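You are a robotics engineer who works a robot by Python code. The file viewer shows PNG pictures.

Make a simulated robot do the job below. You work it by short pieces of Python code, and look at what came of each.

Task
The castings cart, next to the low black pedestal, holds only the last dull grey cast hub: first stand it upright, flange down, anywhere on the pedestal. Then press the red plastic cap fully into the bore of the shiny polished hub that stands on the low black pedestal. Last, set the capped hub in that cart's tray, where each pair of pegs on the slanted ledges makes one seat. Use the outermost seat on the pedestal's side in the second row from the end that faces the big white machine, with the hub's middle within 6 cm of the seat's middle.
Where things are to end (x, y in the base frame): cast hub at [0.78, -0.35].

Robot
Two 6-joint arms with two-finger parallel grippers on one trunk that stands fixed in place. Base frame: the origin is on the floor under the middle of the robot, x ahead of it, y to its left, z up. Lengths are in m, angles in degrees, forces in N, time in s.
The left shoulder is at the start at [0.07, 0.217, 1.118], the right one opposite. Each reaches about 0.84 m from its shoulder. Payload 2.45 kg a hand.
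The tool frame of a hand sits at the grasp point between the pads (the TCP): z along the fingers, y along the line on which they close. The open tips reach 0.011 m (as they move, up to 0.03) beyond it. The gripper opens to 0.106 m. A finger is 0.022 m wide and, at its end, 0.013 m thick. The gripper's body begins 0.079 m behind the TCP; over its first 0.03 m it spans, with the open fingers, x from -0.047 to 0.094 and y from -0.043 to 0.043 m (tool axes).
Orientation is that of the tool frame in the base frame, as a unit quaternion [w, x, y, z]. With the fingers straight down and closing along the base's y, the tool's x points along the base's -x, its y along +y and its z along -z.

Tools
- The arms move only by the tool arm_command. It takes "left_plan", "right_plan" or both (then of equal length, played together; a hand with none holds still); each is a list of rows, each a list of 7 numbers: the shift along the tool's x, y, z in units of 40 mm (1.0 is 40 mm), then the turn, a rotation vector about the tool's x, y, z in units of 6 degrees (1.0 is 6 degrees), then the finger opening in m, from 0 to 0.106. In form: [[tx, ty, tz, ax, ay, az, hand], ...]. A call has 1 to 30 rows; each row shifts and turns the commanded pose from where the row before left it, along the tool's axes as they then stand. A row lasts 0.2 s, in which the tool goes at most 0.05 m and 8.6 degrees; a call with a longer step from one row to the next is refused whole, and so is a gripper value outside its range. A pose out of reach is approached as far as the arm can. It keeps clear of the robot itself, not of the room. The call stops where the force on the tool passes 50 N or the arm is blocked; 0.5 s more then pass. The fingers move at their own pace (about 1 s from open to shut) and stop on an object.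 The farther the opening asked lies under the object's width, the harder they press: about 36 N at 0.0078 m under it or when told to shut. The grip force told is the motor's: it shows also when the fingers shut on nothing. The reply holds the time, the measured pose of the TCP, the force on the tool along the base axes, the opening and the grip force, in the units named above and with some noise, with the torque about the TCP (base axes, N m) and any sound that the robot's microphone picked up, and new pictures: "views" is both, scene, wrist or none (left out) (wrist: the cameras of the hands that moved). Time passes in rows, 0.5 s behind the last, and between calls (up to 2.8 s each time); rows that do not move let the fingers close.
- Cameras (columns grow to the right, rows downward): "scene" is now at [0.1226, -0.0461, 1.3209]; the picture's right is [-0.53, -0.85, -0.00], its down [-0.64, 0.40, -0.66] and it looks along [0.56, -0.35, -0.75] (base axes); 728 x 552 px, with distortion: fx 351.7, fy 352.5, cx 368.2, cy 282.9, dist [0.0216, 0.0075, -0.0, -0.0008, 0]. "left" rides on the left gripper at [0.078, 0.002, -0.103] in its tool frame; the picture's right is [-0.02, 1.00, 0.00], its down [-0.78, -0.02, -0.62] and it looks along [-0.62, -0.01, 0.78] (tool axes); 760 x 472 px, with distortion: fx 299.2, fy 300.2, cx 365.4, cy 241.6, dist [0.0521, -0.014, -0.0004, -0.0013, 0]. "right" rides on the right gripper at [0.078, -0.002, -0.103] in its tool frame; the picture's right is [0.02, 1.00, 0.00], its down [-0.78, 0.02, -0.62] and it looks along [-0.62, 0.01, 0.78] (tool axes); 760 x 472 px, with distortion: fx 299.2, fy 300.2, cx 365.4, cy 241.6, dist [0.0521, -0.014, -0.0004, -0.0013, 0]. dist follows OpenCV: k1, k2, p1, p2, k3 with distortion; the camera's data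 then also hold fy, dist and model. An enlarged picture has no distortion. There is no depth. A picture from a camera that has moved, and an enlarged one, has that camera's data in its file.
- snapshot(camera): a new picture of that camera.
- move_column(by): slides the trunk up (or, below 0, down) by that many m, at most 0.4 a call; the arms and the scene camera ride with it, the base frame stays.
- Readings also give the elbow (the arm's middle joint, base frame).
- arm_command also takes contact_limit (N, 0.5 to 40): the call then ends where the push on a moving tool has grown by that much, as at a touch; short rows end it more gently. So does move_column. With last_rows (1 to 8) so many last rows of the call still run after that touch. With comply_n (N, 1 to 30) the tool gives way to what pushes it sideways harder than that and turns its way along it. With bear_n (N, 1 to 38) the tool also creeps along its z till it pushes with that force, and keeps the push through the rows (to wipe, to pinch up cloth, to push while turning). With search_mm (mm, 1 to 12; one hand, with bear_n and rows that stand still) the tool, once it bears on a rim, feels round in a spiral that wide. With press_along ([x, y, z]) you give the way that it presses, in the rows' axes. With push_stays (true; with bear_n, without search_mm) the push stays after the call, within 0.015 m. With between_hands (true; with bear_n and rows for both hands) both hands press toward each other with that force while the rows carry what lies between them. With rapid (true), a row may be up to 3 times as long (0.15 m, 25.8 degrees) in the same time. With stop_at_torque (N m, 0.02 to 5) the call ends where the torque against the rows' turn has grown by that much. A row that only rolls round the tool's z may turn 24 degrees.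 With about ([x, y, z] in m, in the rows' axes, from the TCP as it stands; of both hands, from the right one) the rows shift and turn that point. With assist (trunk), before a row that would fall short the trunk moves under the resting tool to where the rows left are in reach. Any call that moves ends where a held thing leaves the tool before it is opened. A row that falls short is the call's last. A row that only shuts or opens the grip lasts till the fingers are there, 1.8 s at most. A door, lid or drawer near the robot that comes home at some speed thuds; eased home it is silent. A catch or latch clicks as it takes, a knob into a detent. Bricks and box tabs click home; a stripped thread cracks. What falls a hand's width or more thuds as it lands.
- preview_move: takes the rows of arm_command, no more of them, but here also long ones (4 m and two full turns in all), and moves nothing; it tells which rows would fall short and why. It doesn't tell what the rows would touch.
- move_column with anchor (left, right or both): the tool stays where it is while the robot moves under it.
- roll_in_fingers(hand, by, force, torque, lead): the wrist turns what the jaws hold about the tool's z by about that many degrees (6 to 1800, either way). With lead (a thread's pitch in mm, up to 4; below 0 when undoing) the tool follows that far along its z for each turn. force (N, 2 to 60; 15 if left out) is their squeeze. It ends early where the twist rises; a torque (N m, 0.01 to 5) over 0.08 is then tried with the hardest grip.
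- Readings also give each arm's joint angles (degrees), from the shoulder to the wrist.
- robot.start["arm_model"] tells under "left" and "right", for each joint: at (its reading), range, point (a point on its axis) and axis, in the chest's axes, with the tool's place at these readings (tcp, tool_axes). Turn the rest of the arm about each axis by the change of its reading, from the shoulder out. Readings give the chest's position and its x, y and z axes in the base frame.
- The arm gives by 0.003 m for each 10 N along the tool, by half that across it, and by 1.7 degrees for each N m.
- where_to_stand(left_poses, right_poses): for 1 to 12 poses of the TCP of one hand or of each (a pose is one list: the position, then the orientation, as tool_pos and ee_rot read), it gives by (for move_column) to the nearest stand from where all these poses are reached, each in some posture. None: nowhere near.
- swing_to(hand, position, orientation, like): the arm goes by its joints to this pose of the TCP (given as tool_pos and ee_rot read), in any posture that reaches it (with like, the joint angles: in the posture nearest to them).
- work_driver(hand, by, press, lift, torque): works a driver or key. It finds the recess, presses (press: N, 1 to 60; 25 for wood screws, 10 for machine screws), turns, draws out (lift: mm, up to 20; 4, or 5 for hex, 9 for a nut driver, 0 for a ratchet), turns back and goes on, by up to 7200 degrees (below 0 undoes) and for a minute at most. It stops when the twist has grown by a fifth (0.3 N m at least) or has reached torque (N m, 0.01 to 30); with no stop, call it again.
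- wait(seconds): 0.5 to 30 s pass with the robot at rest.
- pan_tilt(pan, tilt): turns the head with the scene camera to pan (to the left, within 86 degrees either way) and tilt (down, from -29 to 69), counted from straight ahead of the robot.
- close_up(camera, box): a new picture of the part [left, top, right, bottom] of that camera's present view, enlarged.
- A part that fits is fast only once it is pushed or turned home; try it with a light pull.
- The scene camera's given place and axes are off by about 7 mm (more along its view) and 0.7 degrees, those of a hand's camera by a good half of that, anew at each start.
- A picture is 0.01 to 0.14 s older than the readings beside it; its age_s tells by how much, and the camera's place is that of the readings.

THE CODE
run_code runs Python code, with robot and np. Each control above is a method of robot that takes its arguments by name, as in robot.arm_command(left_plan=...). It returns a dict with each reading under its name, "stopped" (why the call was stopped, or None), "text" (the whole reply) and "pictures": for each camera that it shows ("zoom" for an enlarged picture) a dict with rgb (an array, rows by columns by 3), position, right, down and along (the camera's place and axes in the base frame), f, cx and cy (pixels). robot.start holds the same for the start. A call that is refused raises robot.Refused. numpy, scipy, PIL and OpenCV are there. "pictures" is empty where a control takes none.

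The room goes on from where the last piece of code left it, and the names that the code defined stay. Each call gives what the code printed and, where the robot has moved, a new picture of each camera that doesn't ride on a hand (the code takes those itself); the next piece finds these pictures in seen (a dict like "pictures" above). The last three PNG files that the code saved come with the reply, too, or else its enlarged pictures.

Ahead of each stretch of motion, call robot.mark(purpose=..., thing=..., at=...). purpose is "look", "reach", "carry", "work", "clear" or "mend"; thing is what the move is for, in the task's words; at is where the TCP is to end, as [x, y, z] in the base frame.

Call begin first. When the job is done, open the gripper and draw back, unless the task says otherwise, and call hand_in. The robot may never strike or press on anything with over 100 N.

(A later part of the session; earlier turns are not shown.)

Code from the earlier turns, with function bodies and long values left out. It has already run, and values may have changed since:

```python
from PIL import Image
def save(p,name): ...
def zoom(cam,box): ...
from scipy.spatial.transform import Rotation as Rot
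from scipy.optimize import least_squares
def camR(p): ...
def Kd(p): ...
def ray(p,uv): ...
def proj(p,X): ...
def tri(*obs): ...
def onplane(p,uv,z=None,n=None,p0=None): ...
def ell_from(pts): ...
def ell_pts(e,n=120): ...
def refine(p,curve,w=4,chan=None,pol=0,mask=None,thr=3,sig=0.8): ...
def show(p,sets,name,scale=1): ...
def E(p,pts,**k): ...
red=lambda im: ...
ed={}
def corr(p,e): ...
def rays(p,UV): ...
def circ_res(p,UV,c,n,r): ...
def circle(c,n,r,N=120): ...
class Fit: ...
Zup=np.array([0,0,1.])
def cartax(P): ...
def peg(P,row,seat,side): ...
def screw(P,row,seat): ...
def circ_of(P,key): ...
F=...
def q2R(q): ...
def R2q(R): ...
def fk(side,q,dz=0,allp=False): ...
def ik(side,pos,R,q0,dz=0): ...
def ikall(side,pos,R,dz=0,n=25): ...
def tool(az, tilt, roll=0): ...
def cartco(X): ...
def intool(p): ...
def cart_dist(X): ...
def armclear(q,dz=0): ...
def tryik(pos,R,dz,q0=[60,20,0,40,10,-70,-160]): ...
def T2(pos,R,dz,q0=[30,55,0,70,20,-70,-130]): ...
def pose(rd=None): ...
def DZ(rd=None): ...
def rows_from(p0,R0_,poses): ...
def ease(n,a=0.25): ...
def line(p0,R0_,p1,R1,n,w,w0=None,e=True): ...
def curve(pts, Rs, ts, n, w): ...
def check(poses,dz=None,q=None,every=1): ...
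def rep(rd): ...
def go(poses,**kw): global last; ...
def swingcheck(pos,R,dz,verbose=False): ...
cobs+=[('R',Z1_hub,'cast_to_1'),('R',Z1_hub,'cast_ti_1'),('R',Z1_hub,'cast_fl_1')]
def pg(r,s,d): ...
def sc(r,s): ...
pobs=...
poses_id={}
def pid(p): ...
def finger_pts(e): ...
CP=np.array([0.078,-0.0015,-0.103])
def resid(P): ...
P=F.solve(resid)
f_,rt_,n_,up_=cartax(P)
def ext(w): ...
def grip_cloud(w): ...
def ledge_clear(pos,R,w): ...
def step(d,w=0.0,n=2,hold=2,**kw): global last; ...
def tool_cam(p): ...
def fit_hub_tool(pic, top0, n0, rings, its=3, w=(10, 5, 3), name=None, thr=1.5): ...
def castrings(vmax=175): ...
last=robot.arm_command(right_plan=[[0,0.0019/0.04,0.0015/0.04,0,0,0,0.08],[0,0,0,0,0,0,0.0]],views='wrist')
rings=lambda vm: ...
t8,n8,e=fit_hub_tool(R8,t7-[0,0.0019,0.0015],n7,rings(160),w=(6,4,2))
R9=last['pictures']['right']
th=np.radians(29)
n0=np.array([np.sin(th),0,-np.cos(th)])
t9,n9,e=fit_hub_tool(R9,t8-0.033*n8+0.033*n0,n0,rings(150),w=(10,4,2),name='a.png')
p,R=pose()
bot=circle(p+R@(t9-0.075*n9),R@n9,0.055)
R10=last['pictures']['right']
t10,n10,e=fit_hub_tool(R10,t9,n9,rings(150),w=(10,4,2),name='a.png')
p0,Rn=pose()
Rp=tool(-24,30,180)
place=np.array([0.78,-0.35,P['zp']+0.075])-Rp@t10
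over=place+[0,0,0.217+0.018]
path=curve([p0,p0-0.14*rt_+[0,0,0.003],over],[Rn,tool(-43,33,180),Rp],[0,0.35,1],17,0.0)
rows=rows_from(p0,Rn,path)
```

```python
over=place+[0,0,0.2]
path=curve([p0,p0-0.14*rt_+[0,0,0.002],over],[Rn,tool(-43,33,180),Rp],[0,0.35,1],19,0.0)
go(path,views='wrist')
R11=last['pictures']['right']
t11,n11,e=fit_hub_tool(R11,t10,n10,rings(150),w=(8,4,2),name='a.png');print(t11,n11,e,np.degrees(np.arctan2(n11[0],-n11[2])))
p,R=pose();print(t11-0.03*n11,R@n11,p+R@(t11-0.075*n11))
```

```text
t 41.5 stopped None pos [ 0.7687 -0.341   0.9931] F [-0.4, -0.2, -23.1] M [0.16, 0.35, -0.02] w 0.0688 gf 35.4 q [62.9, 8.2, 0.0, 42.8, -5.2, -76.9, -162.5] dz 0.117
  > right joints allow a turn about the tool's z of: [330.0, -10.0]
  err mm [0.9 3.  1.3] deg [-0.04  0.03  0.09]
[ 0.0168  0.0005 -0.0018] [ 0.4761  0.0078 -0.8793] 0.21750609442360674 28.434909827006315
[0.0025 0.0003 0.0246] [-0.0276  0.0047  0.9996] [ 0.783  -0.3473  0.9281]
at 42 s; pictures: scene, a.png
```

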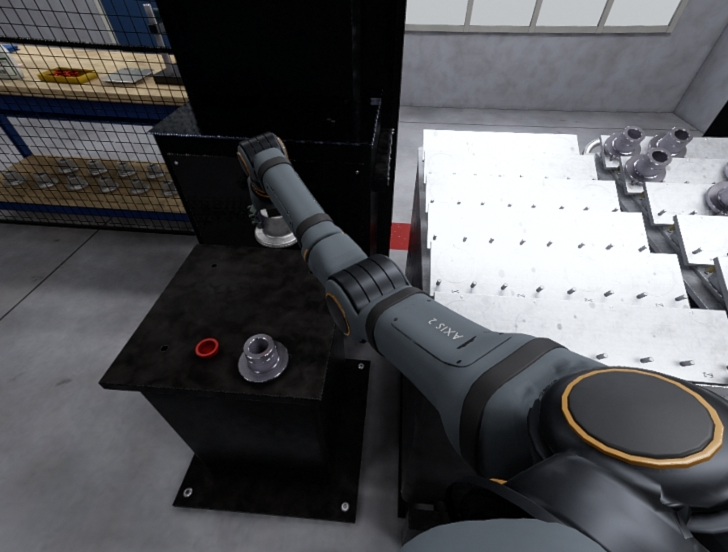

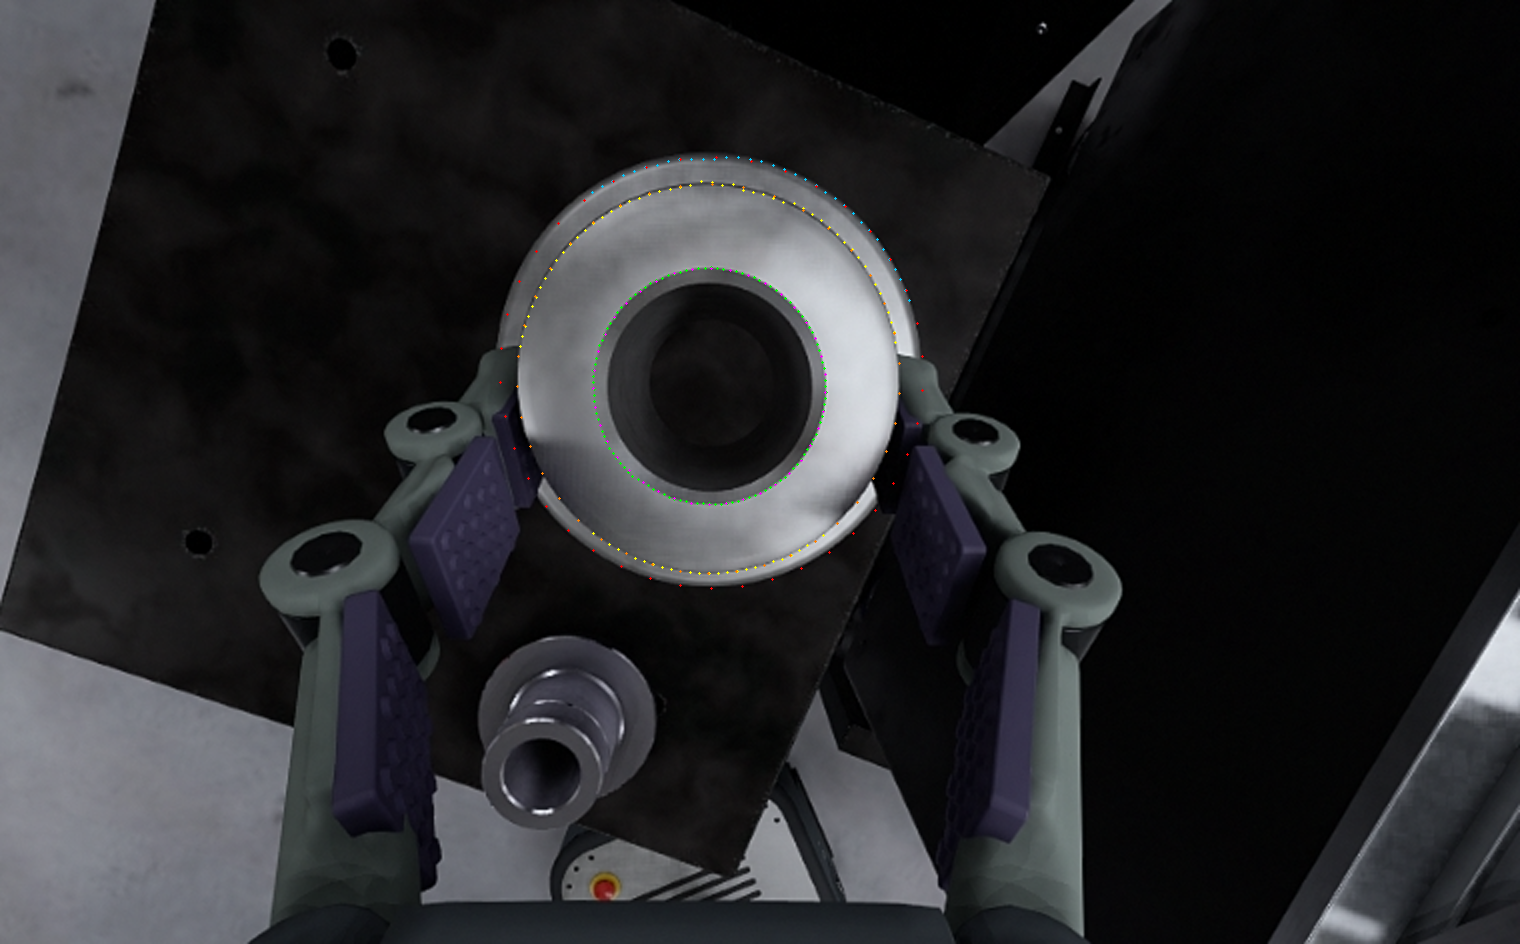

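```python
Z11=zoom('right',[220,305,350,425])
Z11b=zoom('right',[60,0,360,300])
last=robot.move_column(by=-0.183);rep(last)
R12=robot.snapshot(camera='right')['pictures']['right']
t12,n12,e=fit_hub_tool(R12,t11,n11,rings(150),w=(8,4,2),name='a.png');print(t12,n12,e)
p,R=pose();print(t12-0.03*n12,R@n12,p+R@(t12-0.075*n12))
save(Z11,'z11.png')
```

```text
t 44.6 stopped None pos [ 0.7677 -0.3414  0.8113] F [0.4, 0.6, -22.6] M [0.13, 0.28, 0.0] w 0.0688 gf 34.9 q [63.0, 8.2, 0.0, 42.3, -5.2, -76.4, -162.5] dz -0.065
[ 0.0168  0.0006 -0.0019] [ 0.4682  0.0199 -0.8834] 0.21444442344063533
[ 0.0028 -0.      0.0246] [-0.0411 -0.0047  0.9991] [ 0.783  -0.3471  0.7464]
at 45 s; pictures: scene, a.png, z11.png
```

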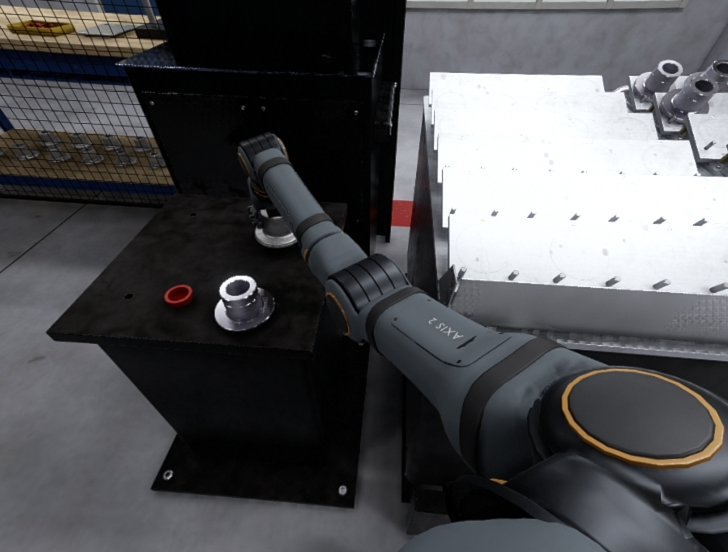

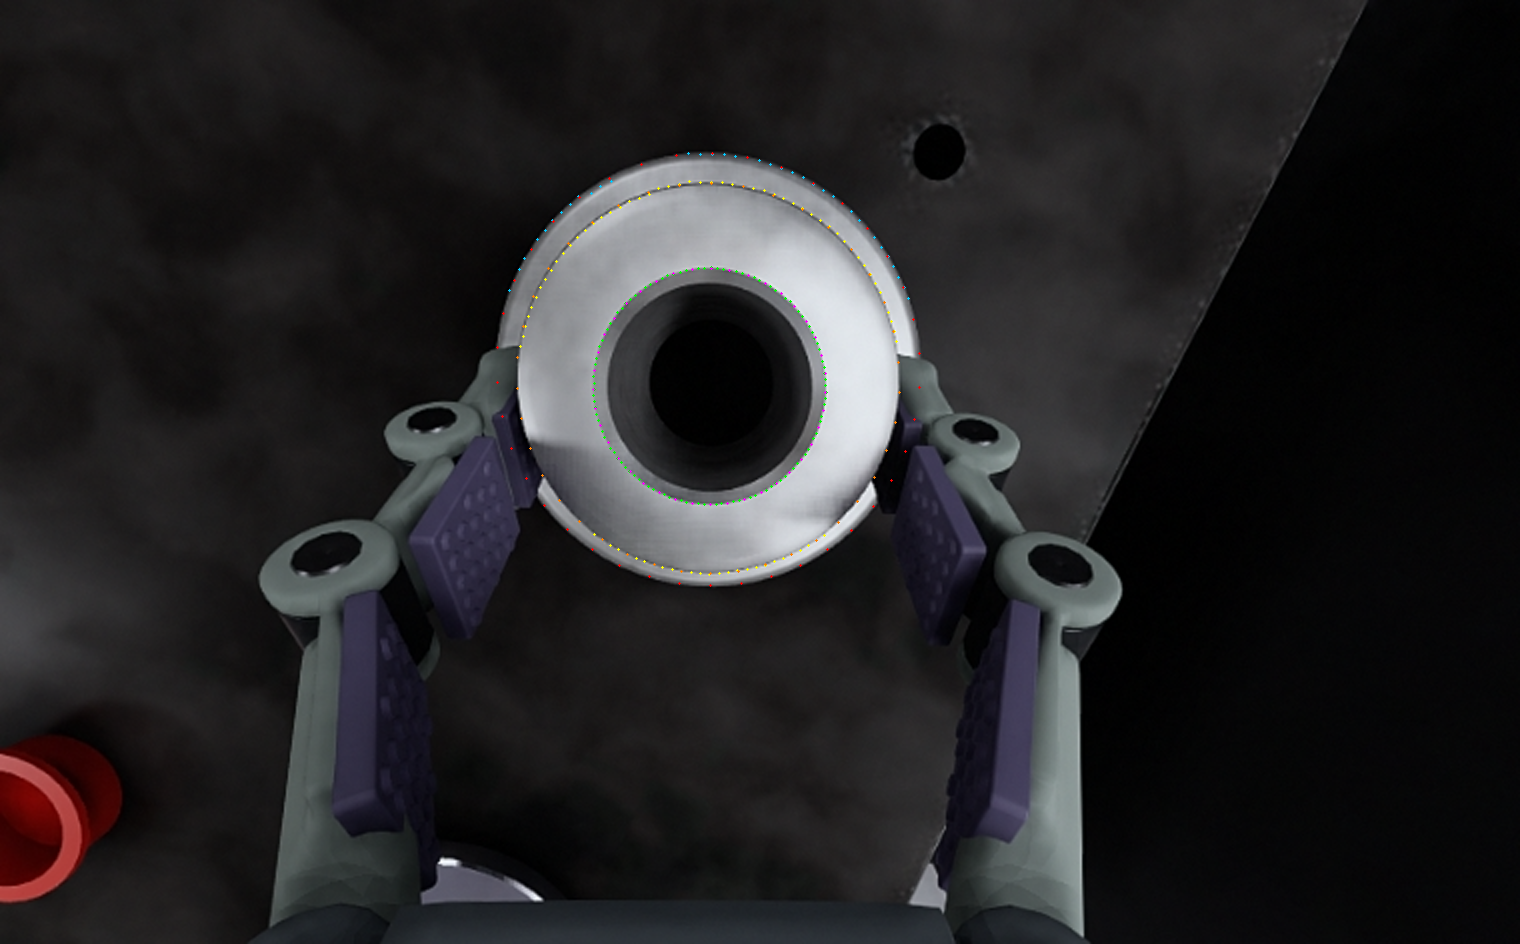

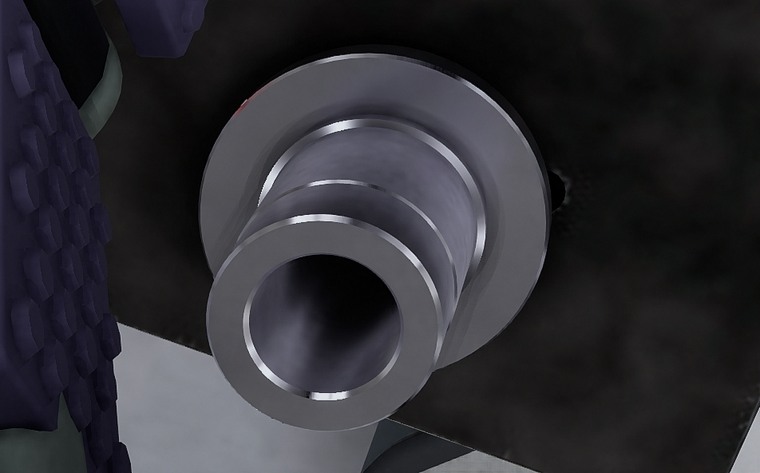

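```python
step([-0.003,-0.003,-0.03],n=8,hold=0,contact_limit=16,views='wrist')
R13=last['pictures']['right']
t13,n13,e=fit_hub_tool(R13,t12,n12,rings(150),w=(8,4,2),name='a.png');print(t13,n13,e)
p,R=pose();print(R@n13,p+R@t13,p+R@(t13-0.075*n13))
```

```text
t 47.0 stopped stopped in row 8 (right hand): the force on the tool changed by as much as was asked; the commanded pose now lies on the row's line, as far along as the tool got pos [ 0.7654 -0.3429  0.7913] F [0.8, 0.5, -16.8] M [-0.21, 0.18, 0.12] w 0.0688 gf 35.0 q [60.6, 8.2, 0.0, 43.0, -5.6, -74.3, -162.5] dz -0.0657
  > right joints allow a turn about the tool's z of: [330.0, -10.0]
  > stopped in row 8 (right hand): the force on the tool changed by as much as was asked; the commanded pose now lies on the row's line, as far along as the tool got
[ 0.018   0.0005 -0.0012] [ 0.5089  0.0202 -0.8606] 0.12183333814423858
[-0.0054 -0.0079  1.    ] [ 0.7789 -0.3492  0.8016] [ 0.7793 -0.3486  0.7266]
at 47 s; pictures: scene, a.png
```

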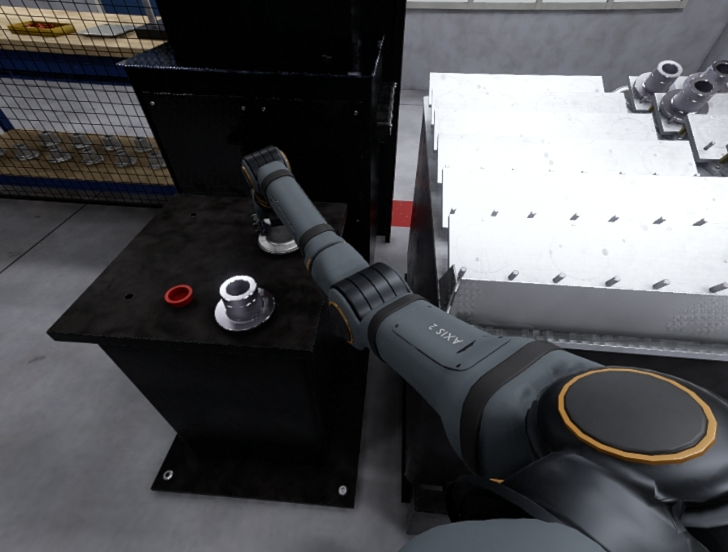

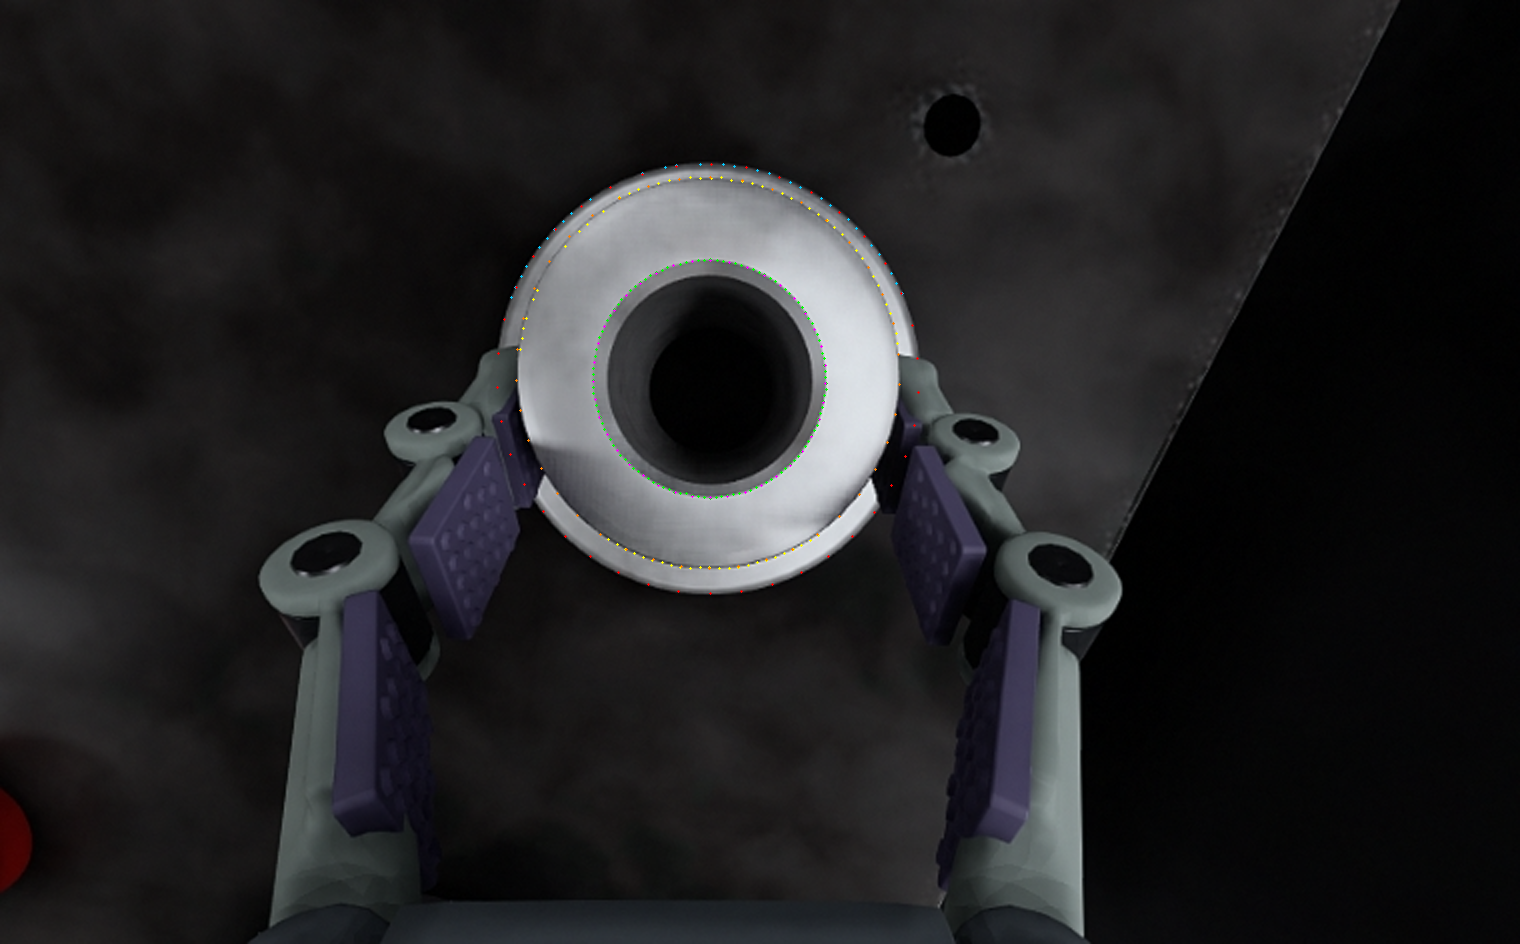

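```python
def Emodel(pic,c,n,r,cam='R',**k):
    return refine(pic,proj(corr(pic,P[cam]),circle(c,n,r)),**k)
ed['pol_to_11']=E(Z11,[(320,213),(207,318),(325,430),(442,325),(240,243),(405,245),(410,398),(240,398)],w=3,thr=1.5)
ed['pol_ti_11']=E(Z11,[(323,252),(243,325),(325,400),(405,325),(268,273),(380,273),(380,380),(268,378)],w=3,thr=1.5)
ed['pol_fl_11']=E(Z11,[(375,53),(199,210),(551,225),(250,97),(505,108),(500,330),(212,275),(445,366)],w=3,thr=1.5,mask=lambda q:not(212<q[0]<440 and q[1]>260))
ed['cap_o_12']=Emodel(R12,P['cap'],Zup,P['cap_ro'],w=4,chan=red,thr=1.5,mask=lambda q:q[0]<60)
ed['cap_i_12']=Emodel(R12,P['cap'],Zup,P['cap_ri'],w=4,chan=red,thr=1.5,mask=lambda q:q[0]<60)
show(Z11,[ed[k] for k in ed if k.endswith('_11')],'a.png')
im=show(R12,[ed[k] for k in ed if k.endswith('_12')]+[proj(corr(R12,P['R']),circle(P['cap'],Zup,P['cap_ro'],30))],None,4);Image.fromarray(im[1400:1888,0:400]).save('b.png')
def hole(pic,uv,rad):
    g=pic['rgb'].astype(float).mean(2);y,x=np.mgrid[:g.shape[0],:g.shape[1]];m=np.hypot(x-uv[0],y-uv[1])<rad
    th=(np.percentile(g[m],10)+np.percentile(g[m],80))/2;k=m&(g<th);return (x[k].mean(),y[k].mean())
print(hole(R12,(469.5,76),20),hole(R13,(476,62),22),hole(R11,(171,27),12),hole(R11,(99,271),12))
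print(proj(corr(R12,P['R']),np.r_[P['h1'],P['zp']]),proj(corr(R13,P['R']),np.r_[P['h1'],P['zp']]),proj(corr(R11,P['R']),[np.r_[P['h2'],P['zp']],np.r_[P['h3'],P['zp']]]))
```

```text
(np.float64(469.1252173913044), np.float64(75.5808695652174)) (np.float64(475.6107091172214), np.float64(62.18958031837916)) (np.float64(170.43333333333334), np.float64(26.805555555555557)) (np.float64(98.94573643410853), np.float64(270.7596899224806))
[[466.8255  71.3238]] [[472.0898  58.6111]] [[169.3486  24.6497]
 [ 97.6329 269.0712]]
at 47 s; pictures: a.png, b.png
```

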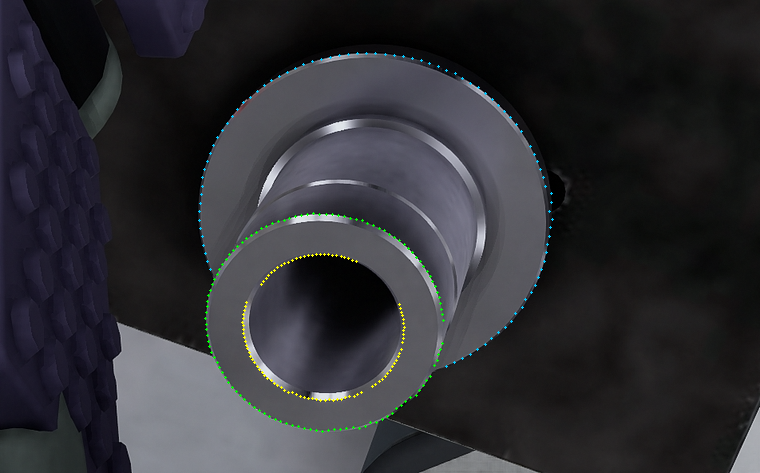

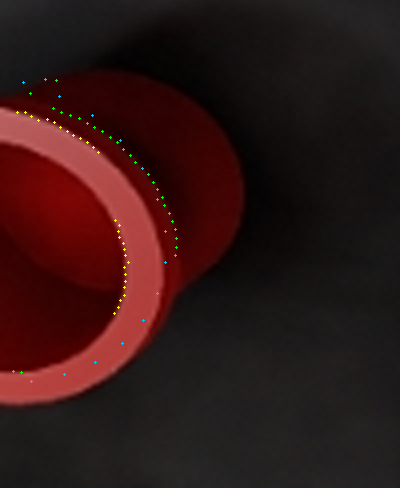

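```python
c12=corr(R12,P['R']);gre=lambda im:im[...,1]
ed['cap_o_12']=refine(R12,proj(c12,circle(P['cap'],Zup,P['cap_ro']))+[0,7],w=3,chan=gre,pol=-1,thr=1.5,mask=lambda q:q[0]<60)
ed['cap_i_12']=refine(R12,proj(c12,circle(P['cap'],Zup,P['cap_ri']))+[0,7],w=3,chan=gre,pol=1,thr=1.5,mask=lambda q:q[0]<60)
im=show(R12,[ed[k] for k in ed if k.endswith('_12')],None,4);Image.fromarray(im[1400:1888,0:400]).save('b.png')
del ed['pol_ti_11']
cobs+=[('R',Z11,'pol_to_11'),('R',Z11,'pol_fl_11'),('R',R12,'cap_o_12'),('R',R12,'cap_i_12')]
hh=lambda k:(lambda P:np.r_[P[k],P['zp']])
pobs+=[('R',R12,(469.1,75.6),hh('h1')),('R',R11,(170.4,26.8),hh('h2')),('R',R11,(98.9,270.8),hh('h3'))]
def refit():
    global P
    for c,p,_,_ in pobs: pid(p)
    for c,p,_ in cobs: pid(p)
    F.P['pe']=np.r_[F.P['pe'],np.zeros(6*len(poses_id)-len(F.P['pe']))]
    P=F.solve(resid)
    for k in ('S','R','zp','pol','pol_h','pol_rto','pol_rti','pol_rfl','cap','cap_ro','cap_ri','peg0'): print(k,np.round(P[k],4),np.round(F.sd[k],4))
    print(np.round(P['pe'].reshape(-1,6)*1000,1),F.r.cost)
refit()
print({k:v for k,v in R12.items() if k!='rgb'},Z11['position'],R11['position'])
```

```text
S [-0.0037  0.0061 -0.0015  0.0058 -0.003   0.0001] [0.0018 0.002  0.0018 0.0015 0.0013 0.0016]
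R [ 0.0049  0.0022 -0.0018  0.0045  0.0018  0.0134] [0.0013 0.0012 0.001  0.0007 0.0006 0.0011]
zp 0.7291 0.0015
pol [ 0.6264 -0.1782  0.7997] [0.0008 0.0009 0.0013]
pol_h 0.0558 0.0003
pol_rto 0.0326 0.0001
pol_rti 0.0222 0.0002
pol_rfl 0.0562 0.0002
cap [ 0.7417 -0.0928  0.7468] [0.0009 0.0011 0.0013]
cap_ro 0.0252 0.0002
cap_ri 0.0196 0.0002
peg0 [ 0.5299 -0.6797  0.9164] [0.0008 0.0005 0.0012]
[[-0.1  0.1 -0.   0.  -0.   0. ]
 [ 0.8 -0.  -1.4  0.   0.1  0. ]
 [ 0.1  0.2 -0.1  0.   0.   0. ]
 [-0.   1.1 -0.2  0.3  0.2  0.2]
 [ 0.2  0.3  0.3  0.1 -0.3  0.1]
 [-0.9 -0.4  0.1 -0.1  0.1 -0.3]] 80.39986709184191
{'position': array([ 0.7819, -0.3464,  0.939 ]), 'right': array([-0.3874, -0.9218,  0.0109]), 'down': array([-0.9114,  0.3848,  0.1459]), 'along': array([-0.1387,  0.0465, -0.9892]), 'f': 299.2, 'cx': 365.4, 'cy': 241.6, 'fy': 300.2, 'dist': array([ 0.0521, -0.014 , -0.0004, -0.0013,  0.    ]), 'model': 'radial', 'age_s': 0.046} [ 0.7828 -0.3464  1.1201] [ 0.7828 -0.3464  1.1201]
at 47 s; pictures: b.png
```

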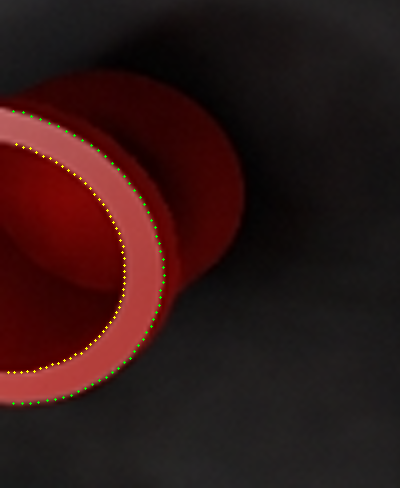

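```python
Rc=tool(-8,20,180)
cpt=np.array([-0.002,0,0.0235])
Gc=P['cap']-0.0017*Zup-Rc@cpt
p0,Rn=pose()
preC=Gc+[0,0,0.05]
up1=p0-0.035*Rn[:,2]+[0,0,0.03]
path=curve([p0,up1,(up1+preC)/2+[-0.005,0,0.03],preC],[Rn,Rn,Rc],[0,0.15,1],12,lambda t:0.098 if t<0.4 else 0.08)
check(path,every=2);print(T2(Gc,Rc,DZ(),[60,-10,0,30,-5,-70,-160]))
castP=p0+Rn@t13
for p,R,w in path:
    X=p+grip_cloud(w)@R.T;d=np.hypot(*(X-castP)[:,:2].T);k=X[:,2]<castP[2]+0.004
    print(round(float(d[k].min()-0.035),3) if k.any() else '-',end=' ')
robot.mark(purpose='clear',thing='dull grey cast hub',at=[float(x) for x in up1])
last=robot.arm_command(right_plan=[[float(x) for x in Rn.T@np.array([0,0,-0.005])/0.04]+[0,0,0,0.0],[0,0,0,0,0,0,0.098]]);rep(last)
```

```text
0 [ 0.764 -0.343  0.799] [  62    8   41   -6  -74 -163] e0 [0.056 0.066 0.257]
2 [ 0.751 -0.338  0.847] [  62    8   51   -5  -83 -164] e0 [0.055 0.065 0.261]
4 [ 0.741 -0.275  0.862] [  61    3   55   -7  -90 -165] e0 [0.078 0.088 0.299]
6 [ 0.737 -0.207  0.864] [  63   -4   54  -10  -93 -164] e0 [0.108 0.12  0.343]
8 [ 0.736 -0.142  0.847] [  65  -10   47  -12  -91 -163] e0 [0.134 0.15  0.384]
10 [ 0.736 -0.099  0.822] [  67  -13   38  -12  -86 -162] e0 [0.152 0.171 0.409]
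11 [ 0.736 -0.092  0.818] [  68  -14   36  -12  -85 -161] e0 [0.155 0.174 0.413]
[  65  -13   32  -12  -79 -160] e0 c0.148
0.014 0.018 - - - - - - - - 0.171 0.17 t 49.0 stopped None pos [ 0.7656 -0.3464  0.7848] F [-1.7, -0.6, 0.5] M [0.0, 0.01, 0.01] w 0.0977 gf 0.0 q [62.5, 8.6, 0.0, 37.8, -4.9, -71.7, -162.3] dz -0.0639
  > right joints allow a turn about the tool's z of: [330.0, -10.0]
at 49 s; pictures: scene
```

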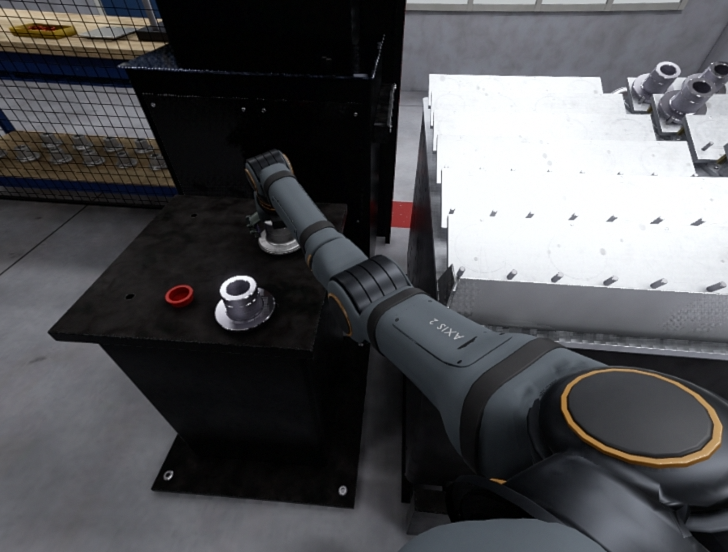

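```python
p0,Rn=pose()
path=curve([p0,up1,(up1+preC)/2+[-0.005,0,0.03],preC],[Rn,Rn,Rc],[0,0.15,1],12,lambda t:0.098 if t<0.4 else 0.08)
robot.mark(purpose='reach',thing='red plastic cap',at=[float(x) for x in Gc])
go(path,views='wrist')
R14=last['pictures']['right'];c14=corr(R14,P['R'])
u=proj(c14,P['cap'])[0];print(u,proj(c14,P['pol']))
Z14=zoom('right',[int(u[0]-70),int(u[1]-60),int(u[0]+70),int(u[1]+60)])
save(R14,'r14.png')
ed['cap_o_14']=Emodel(Z14,P['cap'],Zup,P['cap_ro'],w=10,chan=gre,pol=-1,thr=1.0)
ed['cap_i_14']=Emodel(Z14,P['cap'],Zup,P['cap_ri'],w=10,chan=gre,pol=1,thr=1.0)
show(Z14,[ed['cap_o_14'],ed['cap_i_14'],proj(corr(Z14,P['R']),circle(P['cap'],Zup,P['cap_ro'],30))],'a.png');
```

```text
t 51.8 stopped None pos [ 0.7343 -0.0911  0.8181] F [-0.2, 0.1, 0.0] M [-0.02, 0.0, 0.01] w 0.0796 gf 0.1 q [66.3, -13.8, 0.0, 39.0, -12.4, -86.6, -161.5] dz -0.0641
  > right joints allow a turn about the tool's z of: [330.0, -10.0]
  err mm [-1.3  0.9  0.2] deg [-0.19  0.03 -0.19]
[358.9514 185.6702] [[543.2583 394.3945]]
at 52 s; pictures: scene, r14.png, a.png
```

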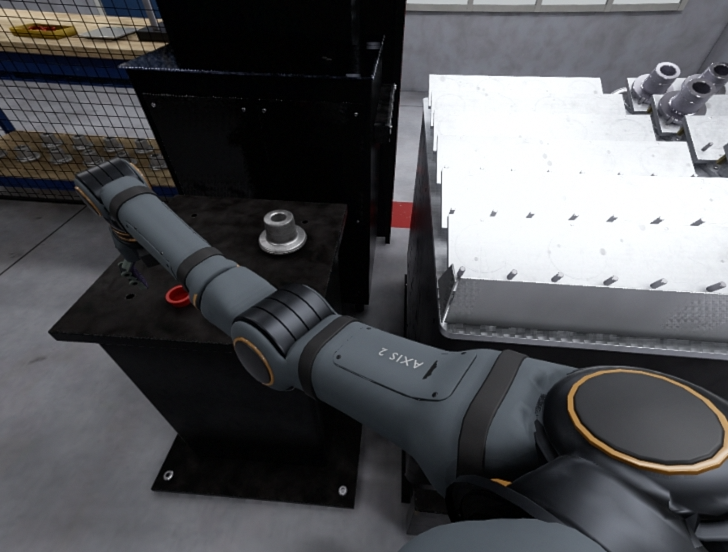

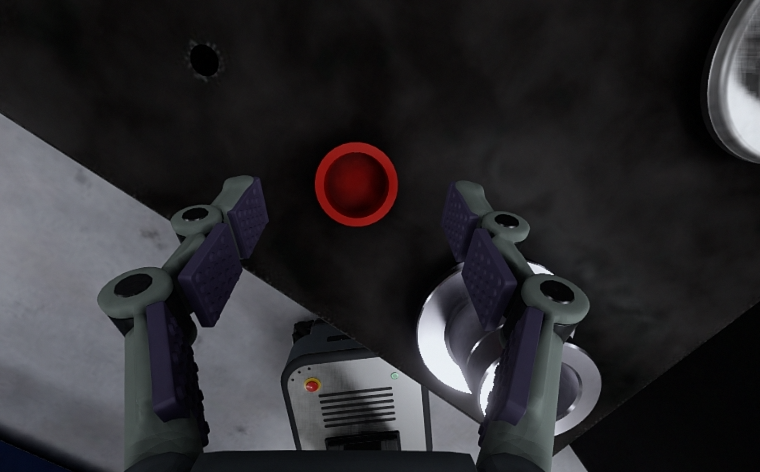

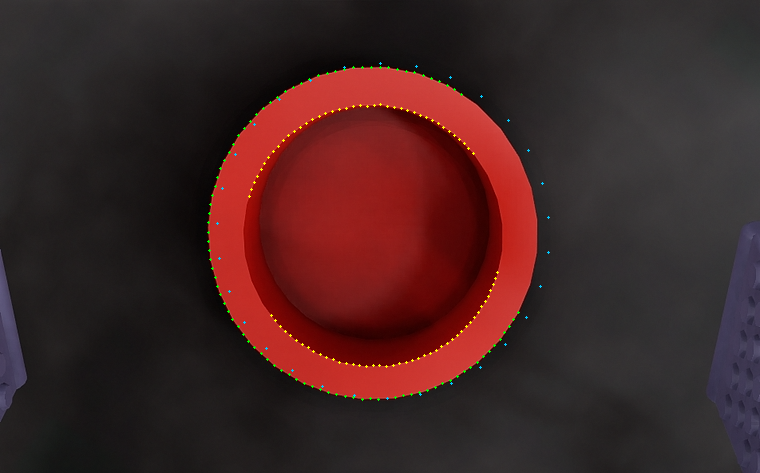

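```python
def fit_level(pic,c0,rings,n=Zup,w=(12,4,2),name=None,**k):
    cam=corr(pic,P['R']);c=np.array(c0,float)
    for ww in w:
        eds=[refine(pic,proj(cam,circle(c-d*n,n,r)),w=ww,pol=pol,mask=m,**k) for d,r,pol,m in rings]
        s=least_squares(lambda x:np.concatenate([circ_res(cam,e,x-d*n,n,r)*cam['f'] for e,(d,r,_,_) in zip(eds,rings) if len(e)]),c,loss='cauchy',f_scale=1.0,x_scale=.01);c=s.x
    if name: show(pic,eds+[proj(cam,circle(c-d*n,n,r,40)) for d,r,_,_ in rings],name)
    return c,float(np.median(np.abs(s.fun)))
capc,e=fit_level(Z14,P['cap'],[(0,P['cap_ro'],-1,None),(0,P['cap_ri'],1,None)],chan=gre,thr=1.0);print(capc,e)
Gc=capc-0.0017*Zup-Rc@cpt
p0,Rn=pose()
go(line(p0,Rn,Gc,Rc,4,0.066),views='wrist')
R15=last['pictures']['right']
Z15=zoom('right',[255,110,455,270])
c15,e=fit_level(Z15,capc,[(0,P['cap_ro'],-1,None),(0,P['cap_ri'],1,None)],chan=gre,thr=1.0,name='a.png');p,R=pose();print(c15,e,'in tool',R.T@(c15-0.0017*Zup-p))
```

```text
[ 0.7414 -0.0911  0.7458] 0.5263378931061774
t 53.0 stopped None pos [ 0.7379 -0.0901  0.7652] F [0.8, -0.2, 0.2] M [0.01, 0.01, 0.01] w 0.0654 gf 0.0 q [64.7, -13.3, 0.0, 32.7, -11.8, -78.8, -160.7] dz -0.0641
  > right joints allow a turn about the tool's z of: [330.0, -10.0]
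  err mm [ 2.6  0.2 -1.6] deg [0.46 0.12 0.16]
[ 0.7431 -0.0929  0.7457] 0.5193541977553323 in tool [-0.002   0.0022  0.0218]
at 53 s; pictures: scene, a.png
```

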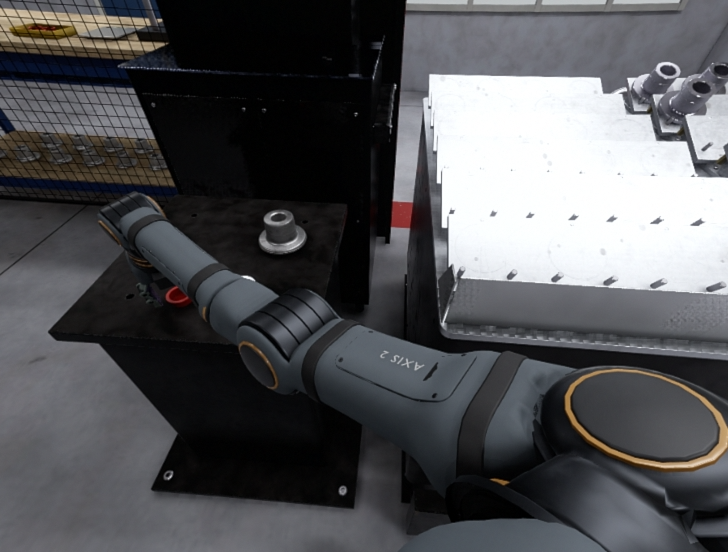

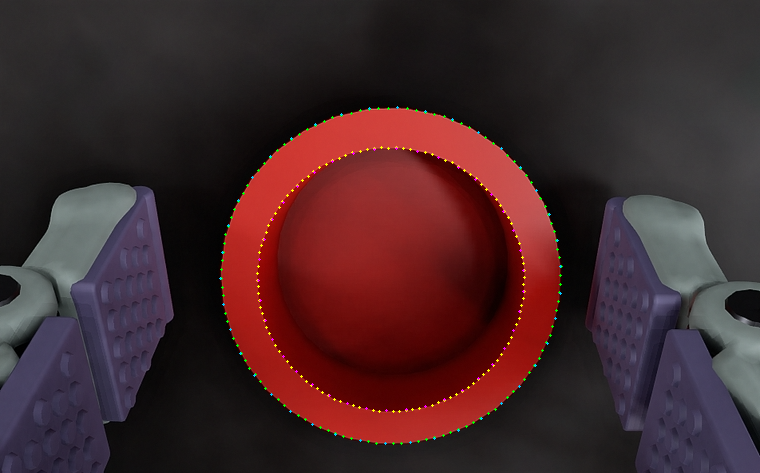

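```python
WC=0.0465
last=robot.arm_command(right_plan=[[0,0.0022/0.04,-0.0012/0.04,0,0,0,0.058],[0,0,0,0,0,0,WC]],views='wrist');rep(last)
Z16=zoom('right',[255,110,455,270]);p,R=pose()
c16,e=fit_level(Z16,p+R@np.array([-0.002,0,0.023])+0.0017*Zup,[(0,P['cap_ro'],-1,lambda q:not(200<q[1]<350)),(0,P['cap_ri'],1,None)],chan=gre,thr=1.0,name='a.png');print(c16,e,'in tool',R.T@(c16-0.0017*Zup-p))
capT=R.T@(c16-p);capN=R.T@Zup
```

```text
t 53.7 stopped None pos [ 0.7357 -0.0925  0.7681] F [0.0, 0.2, 1.2] M [0.07, -0.05, -0.03] w 0.0492 gf 7.8 q [64.3, -13.1, 0.0, 33.8, -11.7, -79.5, -161.1] dz -0.0641
  > right joints allow a turn about the tool's z of: [330.0, -10.0]
[ 0.7404 -0.0932  0.7463] 0.49701032778997867 in tool [-0.0036  0.0002  0.0237]
at 54 s; pictures: scene, a.png
```

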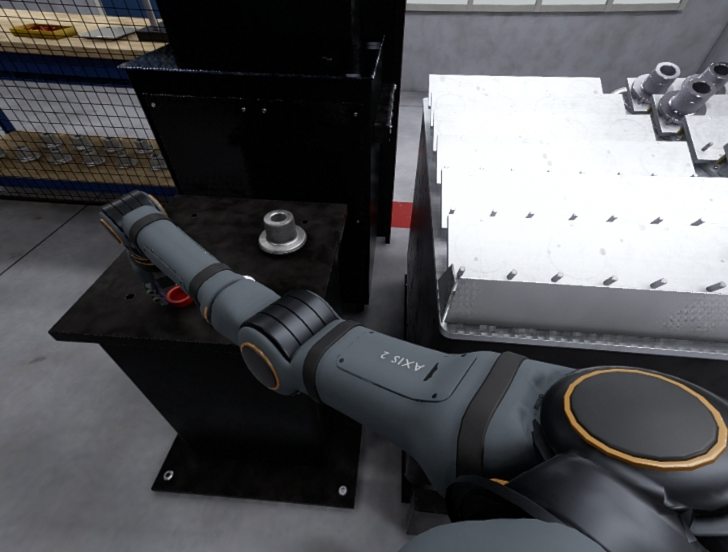

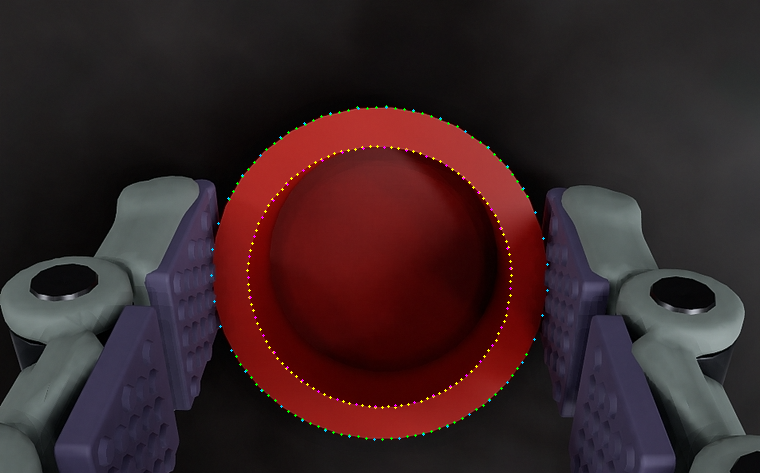

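```python
p0,Rn=pose()
Ri=Rot.from_euler('z',-22,degrees=True).as_matrix()@Rn
ins=P['pol']+0.009*Zup-Ri@capT
hov=P['pol']+(0.0177+0.011)*Zup-Ri@capT
path=curve([p0,p0+[-0.008,-0.006,0.06],(p0+hov)/2*[1,1,0]+[0,0,hov[2]+0.012],hov],[Rn,Ri],[0,1],10,WC)
check(path,every=2)
for p,R,w in path:
    cb=p+R@capT-0.0177*Zup;print(round(float(np.hypot(*(cb-P['pol'])[:2])),3),round(float(cb[2]-P['pol'][2]),3),end=' | ')
robot.mark(purpose='carry',thing='red plastic cap',at=[float(x) for x in ins])
go(path,views='wrist')
R17=last['pictures']['right'];Z17=zoom('right',[215,70,495,330])
p,R=pose()
show(Z17,[proj(corr(Z17,P['R']),circle(P['pol'],Zup,P['pol_rto'],40)),proj(corr(Z17,P['R']),circle(P['pol']-P['pol_h']*Zup,Zup,P['pol_rfl'],40)),proj(corr(Z17,P['R']),circle(p+R@capT,R@capN,P['cap_ri'],40))],'a.png');save(R17,'r17.png')
```

```text
0 [ 0.736 -0.093  0.775] [  65  -13   33  -12  -80 -160] e0 [0.149 0.167 0.404]
2 [ 0.73  -0.096  0.818] [  66  -14   39  -14  -87 -156] e0 [0.153 0.172 0.41 ]
4 [ 0.703 -0.117  0.854] [  60  -14   56  -17  -99 -155] e0 [0.142 0.16  0.388]
6 [ 0.662 -0.147  0.862] [  52  -14   73  -20 -108 -155] e0 [0.129 0.144 0.344]
8 [ 0.628 -0.172  0.853] [  45  -13   85  -22 -112 -155] e0 [0.121 0.134 0.304]
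9 [ 0.622 -0.176  0.85 ] [  44  -13   86  -23 -113 -155] e0 [0.12  0.133 0.298]
0.142 -0.064 | 0.141 -0.046 | 0.135 -0.021 | 0.122 0.001 | 0.1 0.015 | 0.076 0.023 | 0.049 0.023 | 0.024 0.019 | 0.007 0.014 | 0.0 0.011 | t 57.0 stopped None pos [ 0.6238 -0.1764  0.8491] F [-0.5, 0.4, 0.8] M [0.0, 0.03, -0.02] w 0.0492 gf 7.9 q [44.1, -12.9, 0.0, 86.7, -23.1, -112.7, -155.1] dz -0.0641
  > right joints allow a turn about the tool's z of: [320.0, -10.0]
  err mm [ 1.5 -0.6 -1.1] deg [-0.56 -0.19  0.05]
at 57 s; pictures: scene, a.png, r17.png
```

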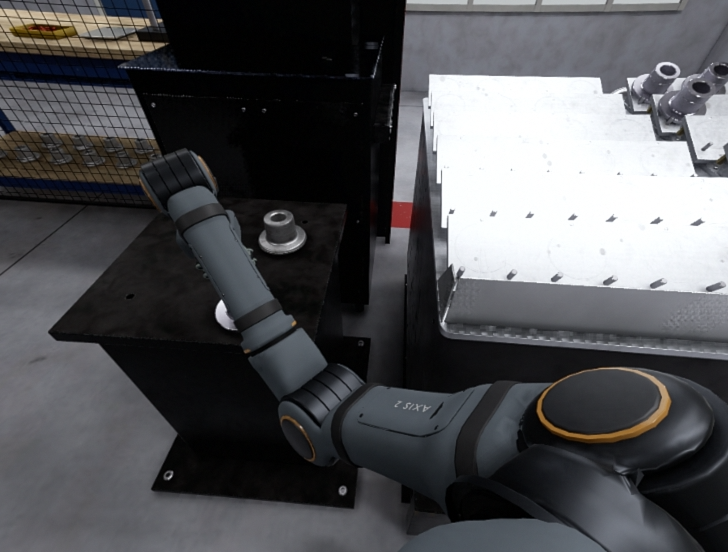

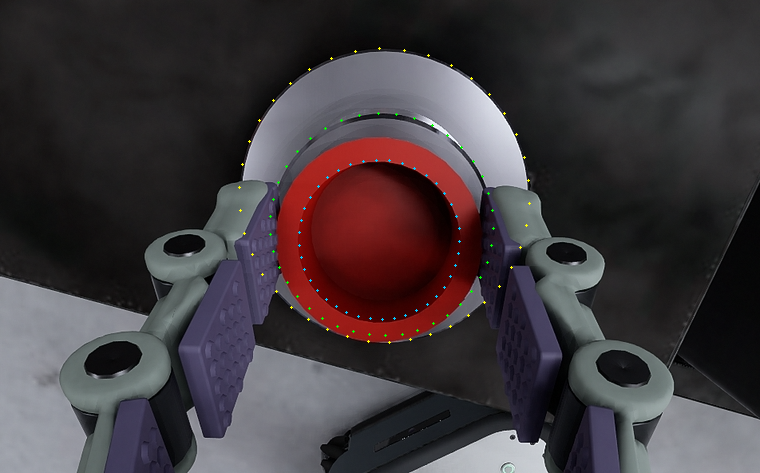

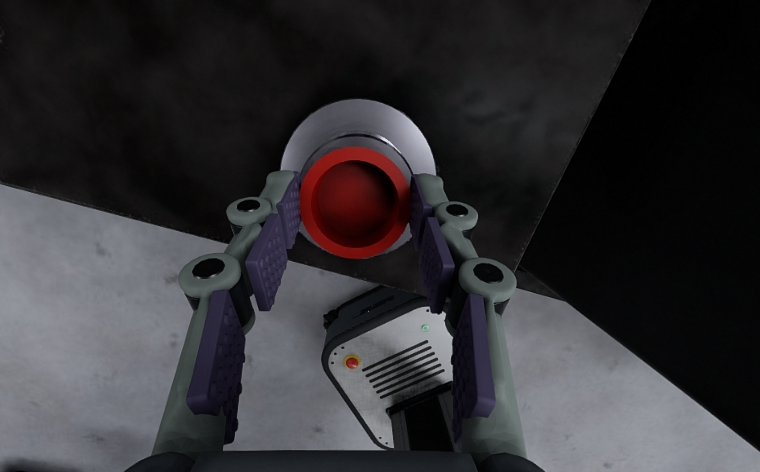

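```python
Z17b=zoom('right',[265,90,450,275]);p,R=pose();cam=corr(Z17b,P['R'])
print(Z17b['position'],p+R@CP)
c17,e=fit_level(Z17b,p+R@capT,[(0,P['cap_ro'],-1,lambda q:not(200<q[1]<370)),(0,P['cap_ri'],1,None)],chan=red,thr=1.0,w=(4,3,2));print('cap',c17,e,R.T@(c17-p),capT)
# hub: flange rim (far and near arcs) and the top face's outer edge
fl=refine(Z17b,proj(cam,circle(P['pol']-P['pol_h']*Zup,Zup,P['pol_rfl'],240)),w=6,pol=-1,thr=2,mask=lambda q:q[1]<195 or (q[1]>375 and abs(q[0]-380)>60))
tp=refine(Z17b,proj(cam,circle(P['pol'],Zup,P['pol_rto']-0.0012,240)),w=5,thr=2,mask=lambda q:q[1]<195)
show(Z17b,[fl,tp,proj(cam,circle(P['pol']-P['pol_h']*Zup,Zup,P['pol_rfl'],40))],'a.png',2);save(Z17b,'b.png')
```

```text
[ 0.6561 -0.1931  0.9729] [ 0.6568 -0.1937  0.9728]
cap [ 0.6275 -0.1788  0.8279] 0.4861000291341321 [-0.0033  0.0003  0.0214] [-0.003   0.0002  0.0221]
at 57 s; pictures: a.png, b.png
```

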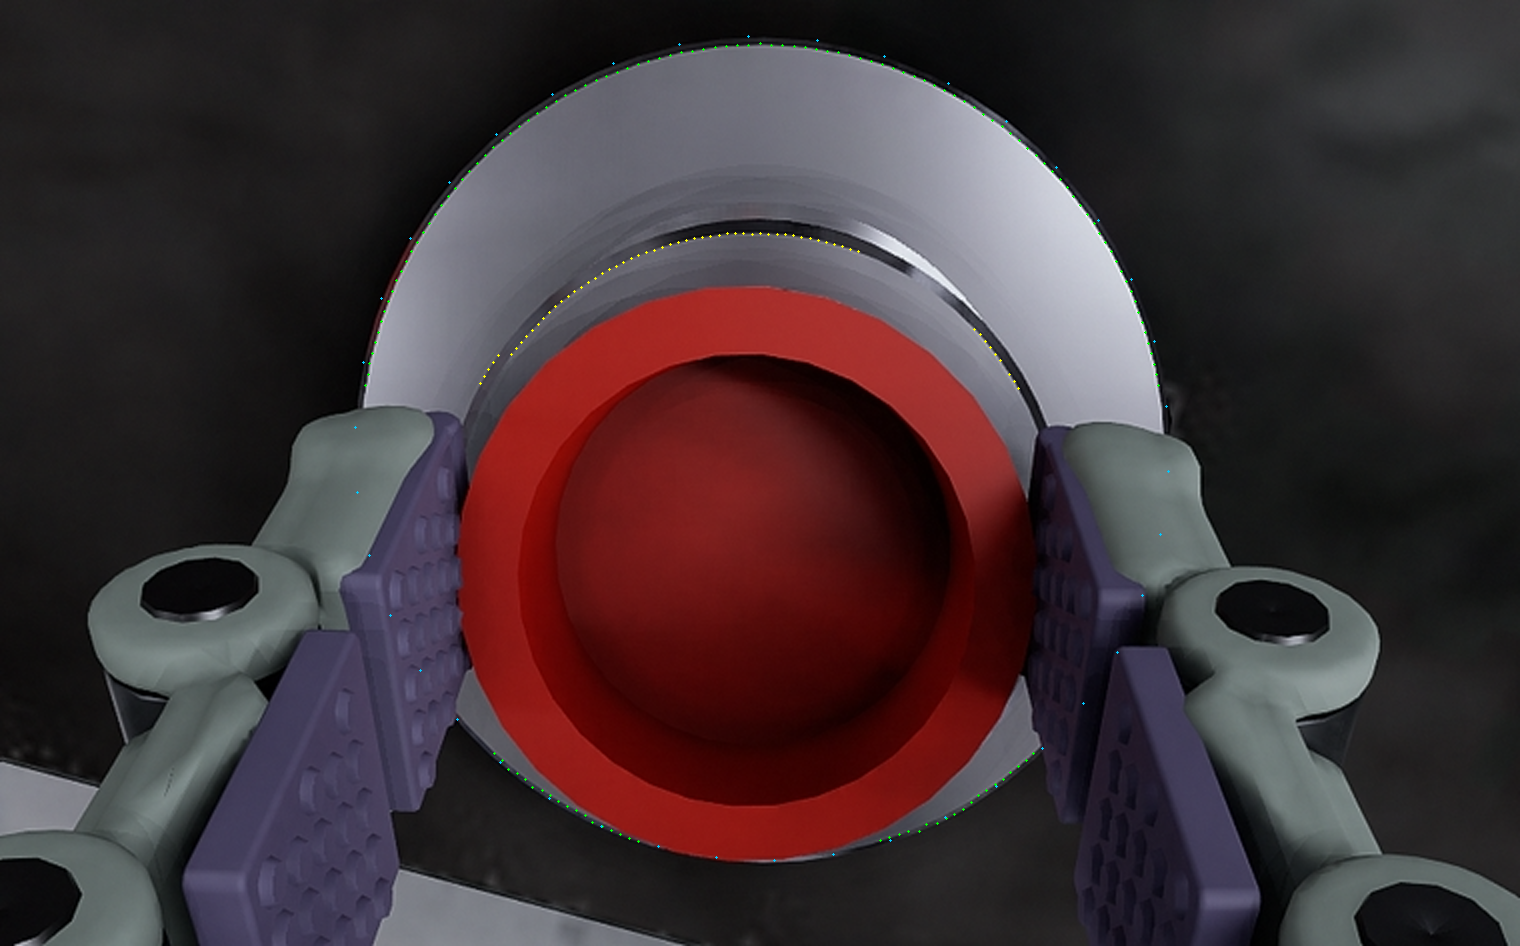

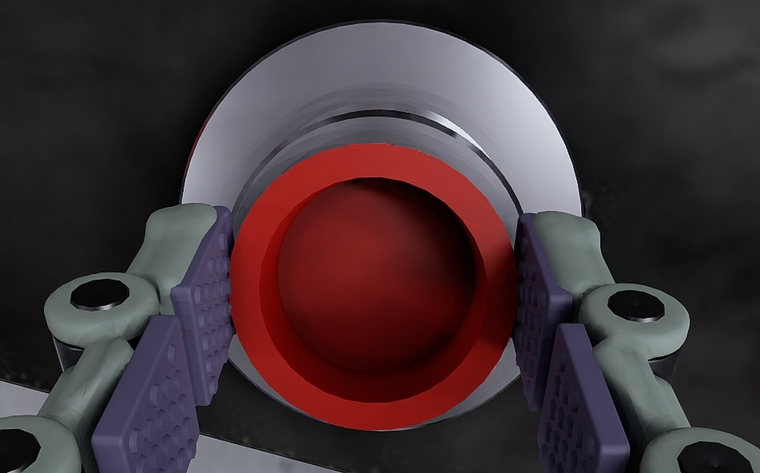

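```python
def hubfit(cam,fl,tp,c0):
    def f(x):
        return np.r_[circ_res(cam,fl,x[:3]-0.0553*Zup,Zup,x[3]),circ_res(cam,tp,x[:3],Zup,x[4])]*cam['f']
    s=least_squares(lambda x:np.r_[f(x),(x[2]-c0[2])/0.0005],np.r_[c0,0.0555,0.0315],loss='cauchy',f_scale=.7,x_scale=.01)
    return s.x,np.median(np.abs(s.fun))
h,e=hubfit(cam,fl,tp,P['pol']);print(h,e)
cb=c17-0.0177*(R@capN)
print('cap bottom',cb,'axis',R@capN,'offset to hub mm',(h[:3]-cb)*1000)
```

```text
[ 0.626  -0.1782  0.7997  0.0554  0.0315] 0.11722307034093371
cap bottom [ 0.6275 -0.179   0.8102] axis [-0.0033  0.0098  0.9999] offset to hub mm [ -1.4744   0.79   -10.5219]
at 57 s; pictures: none, as the robot has not moved
```

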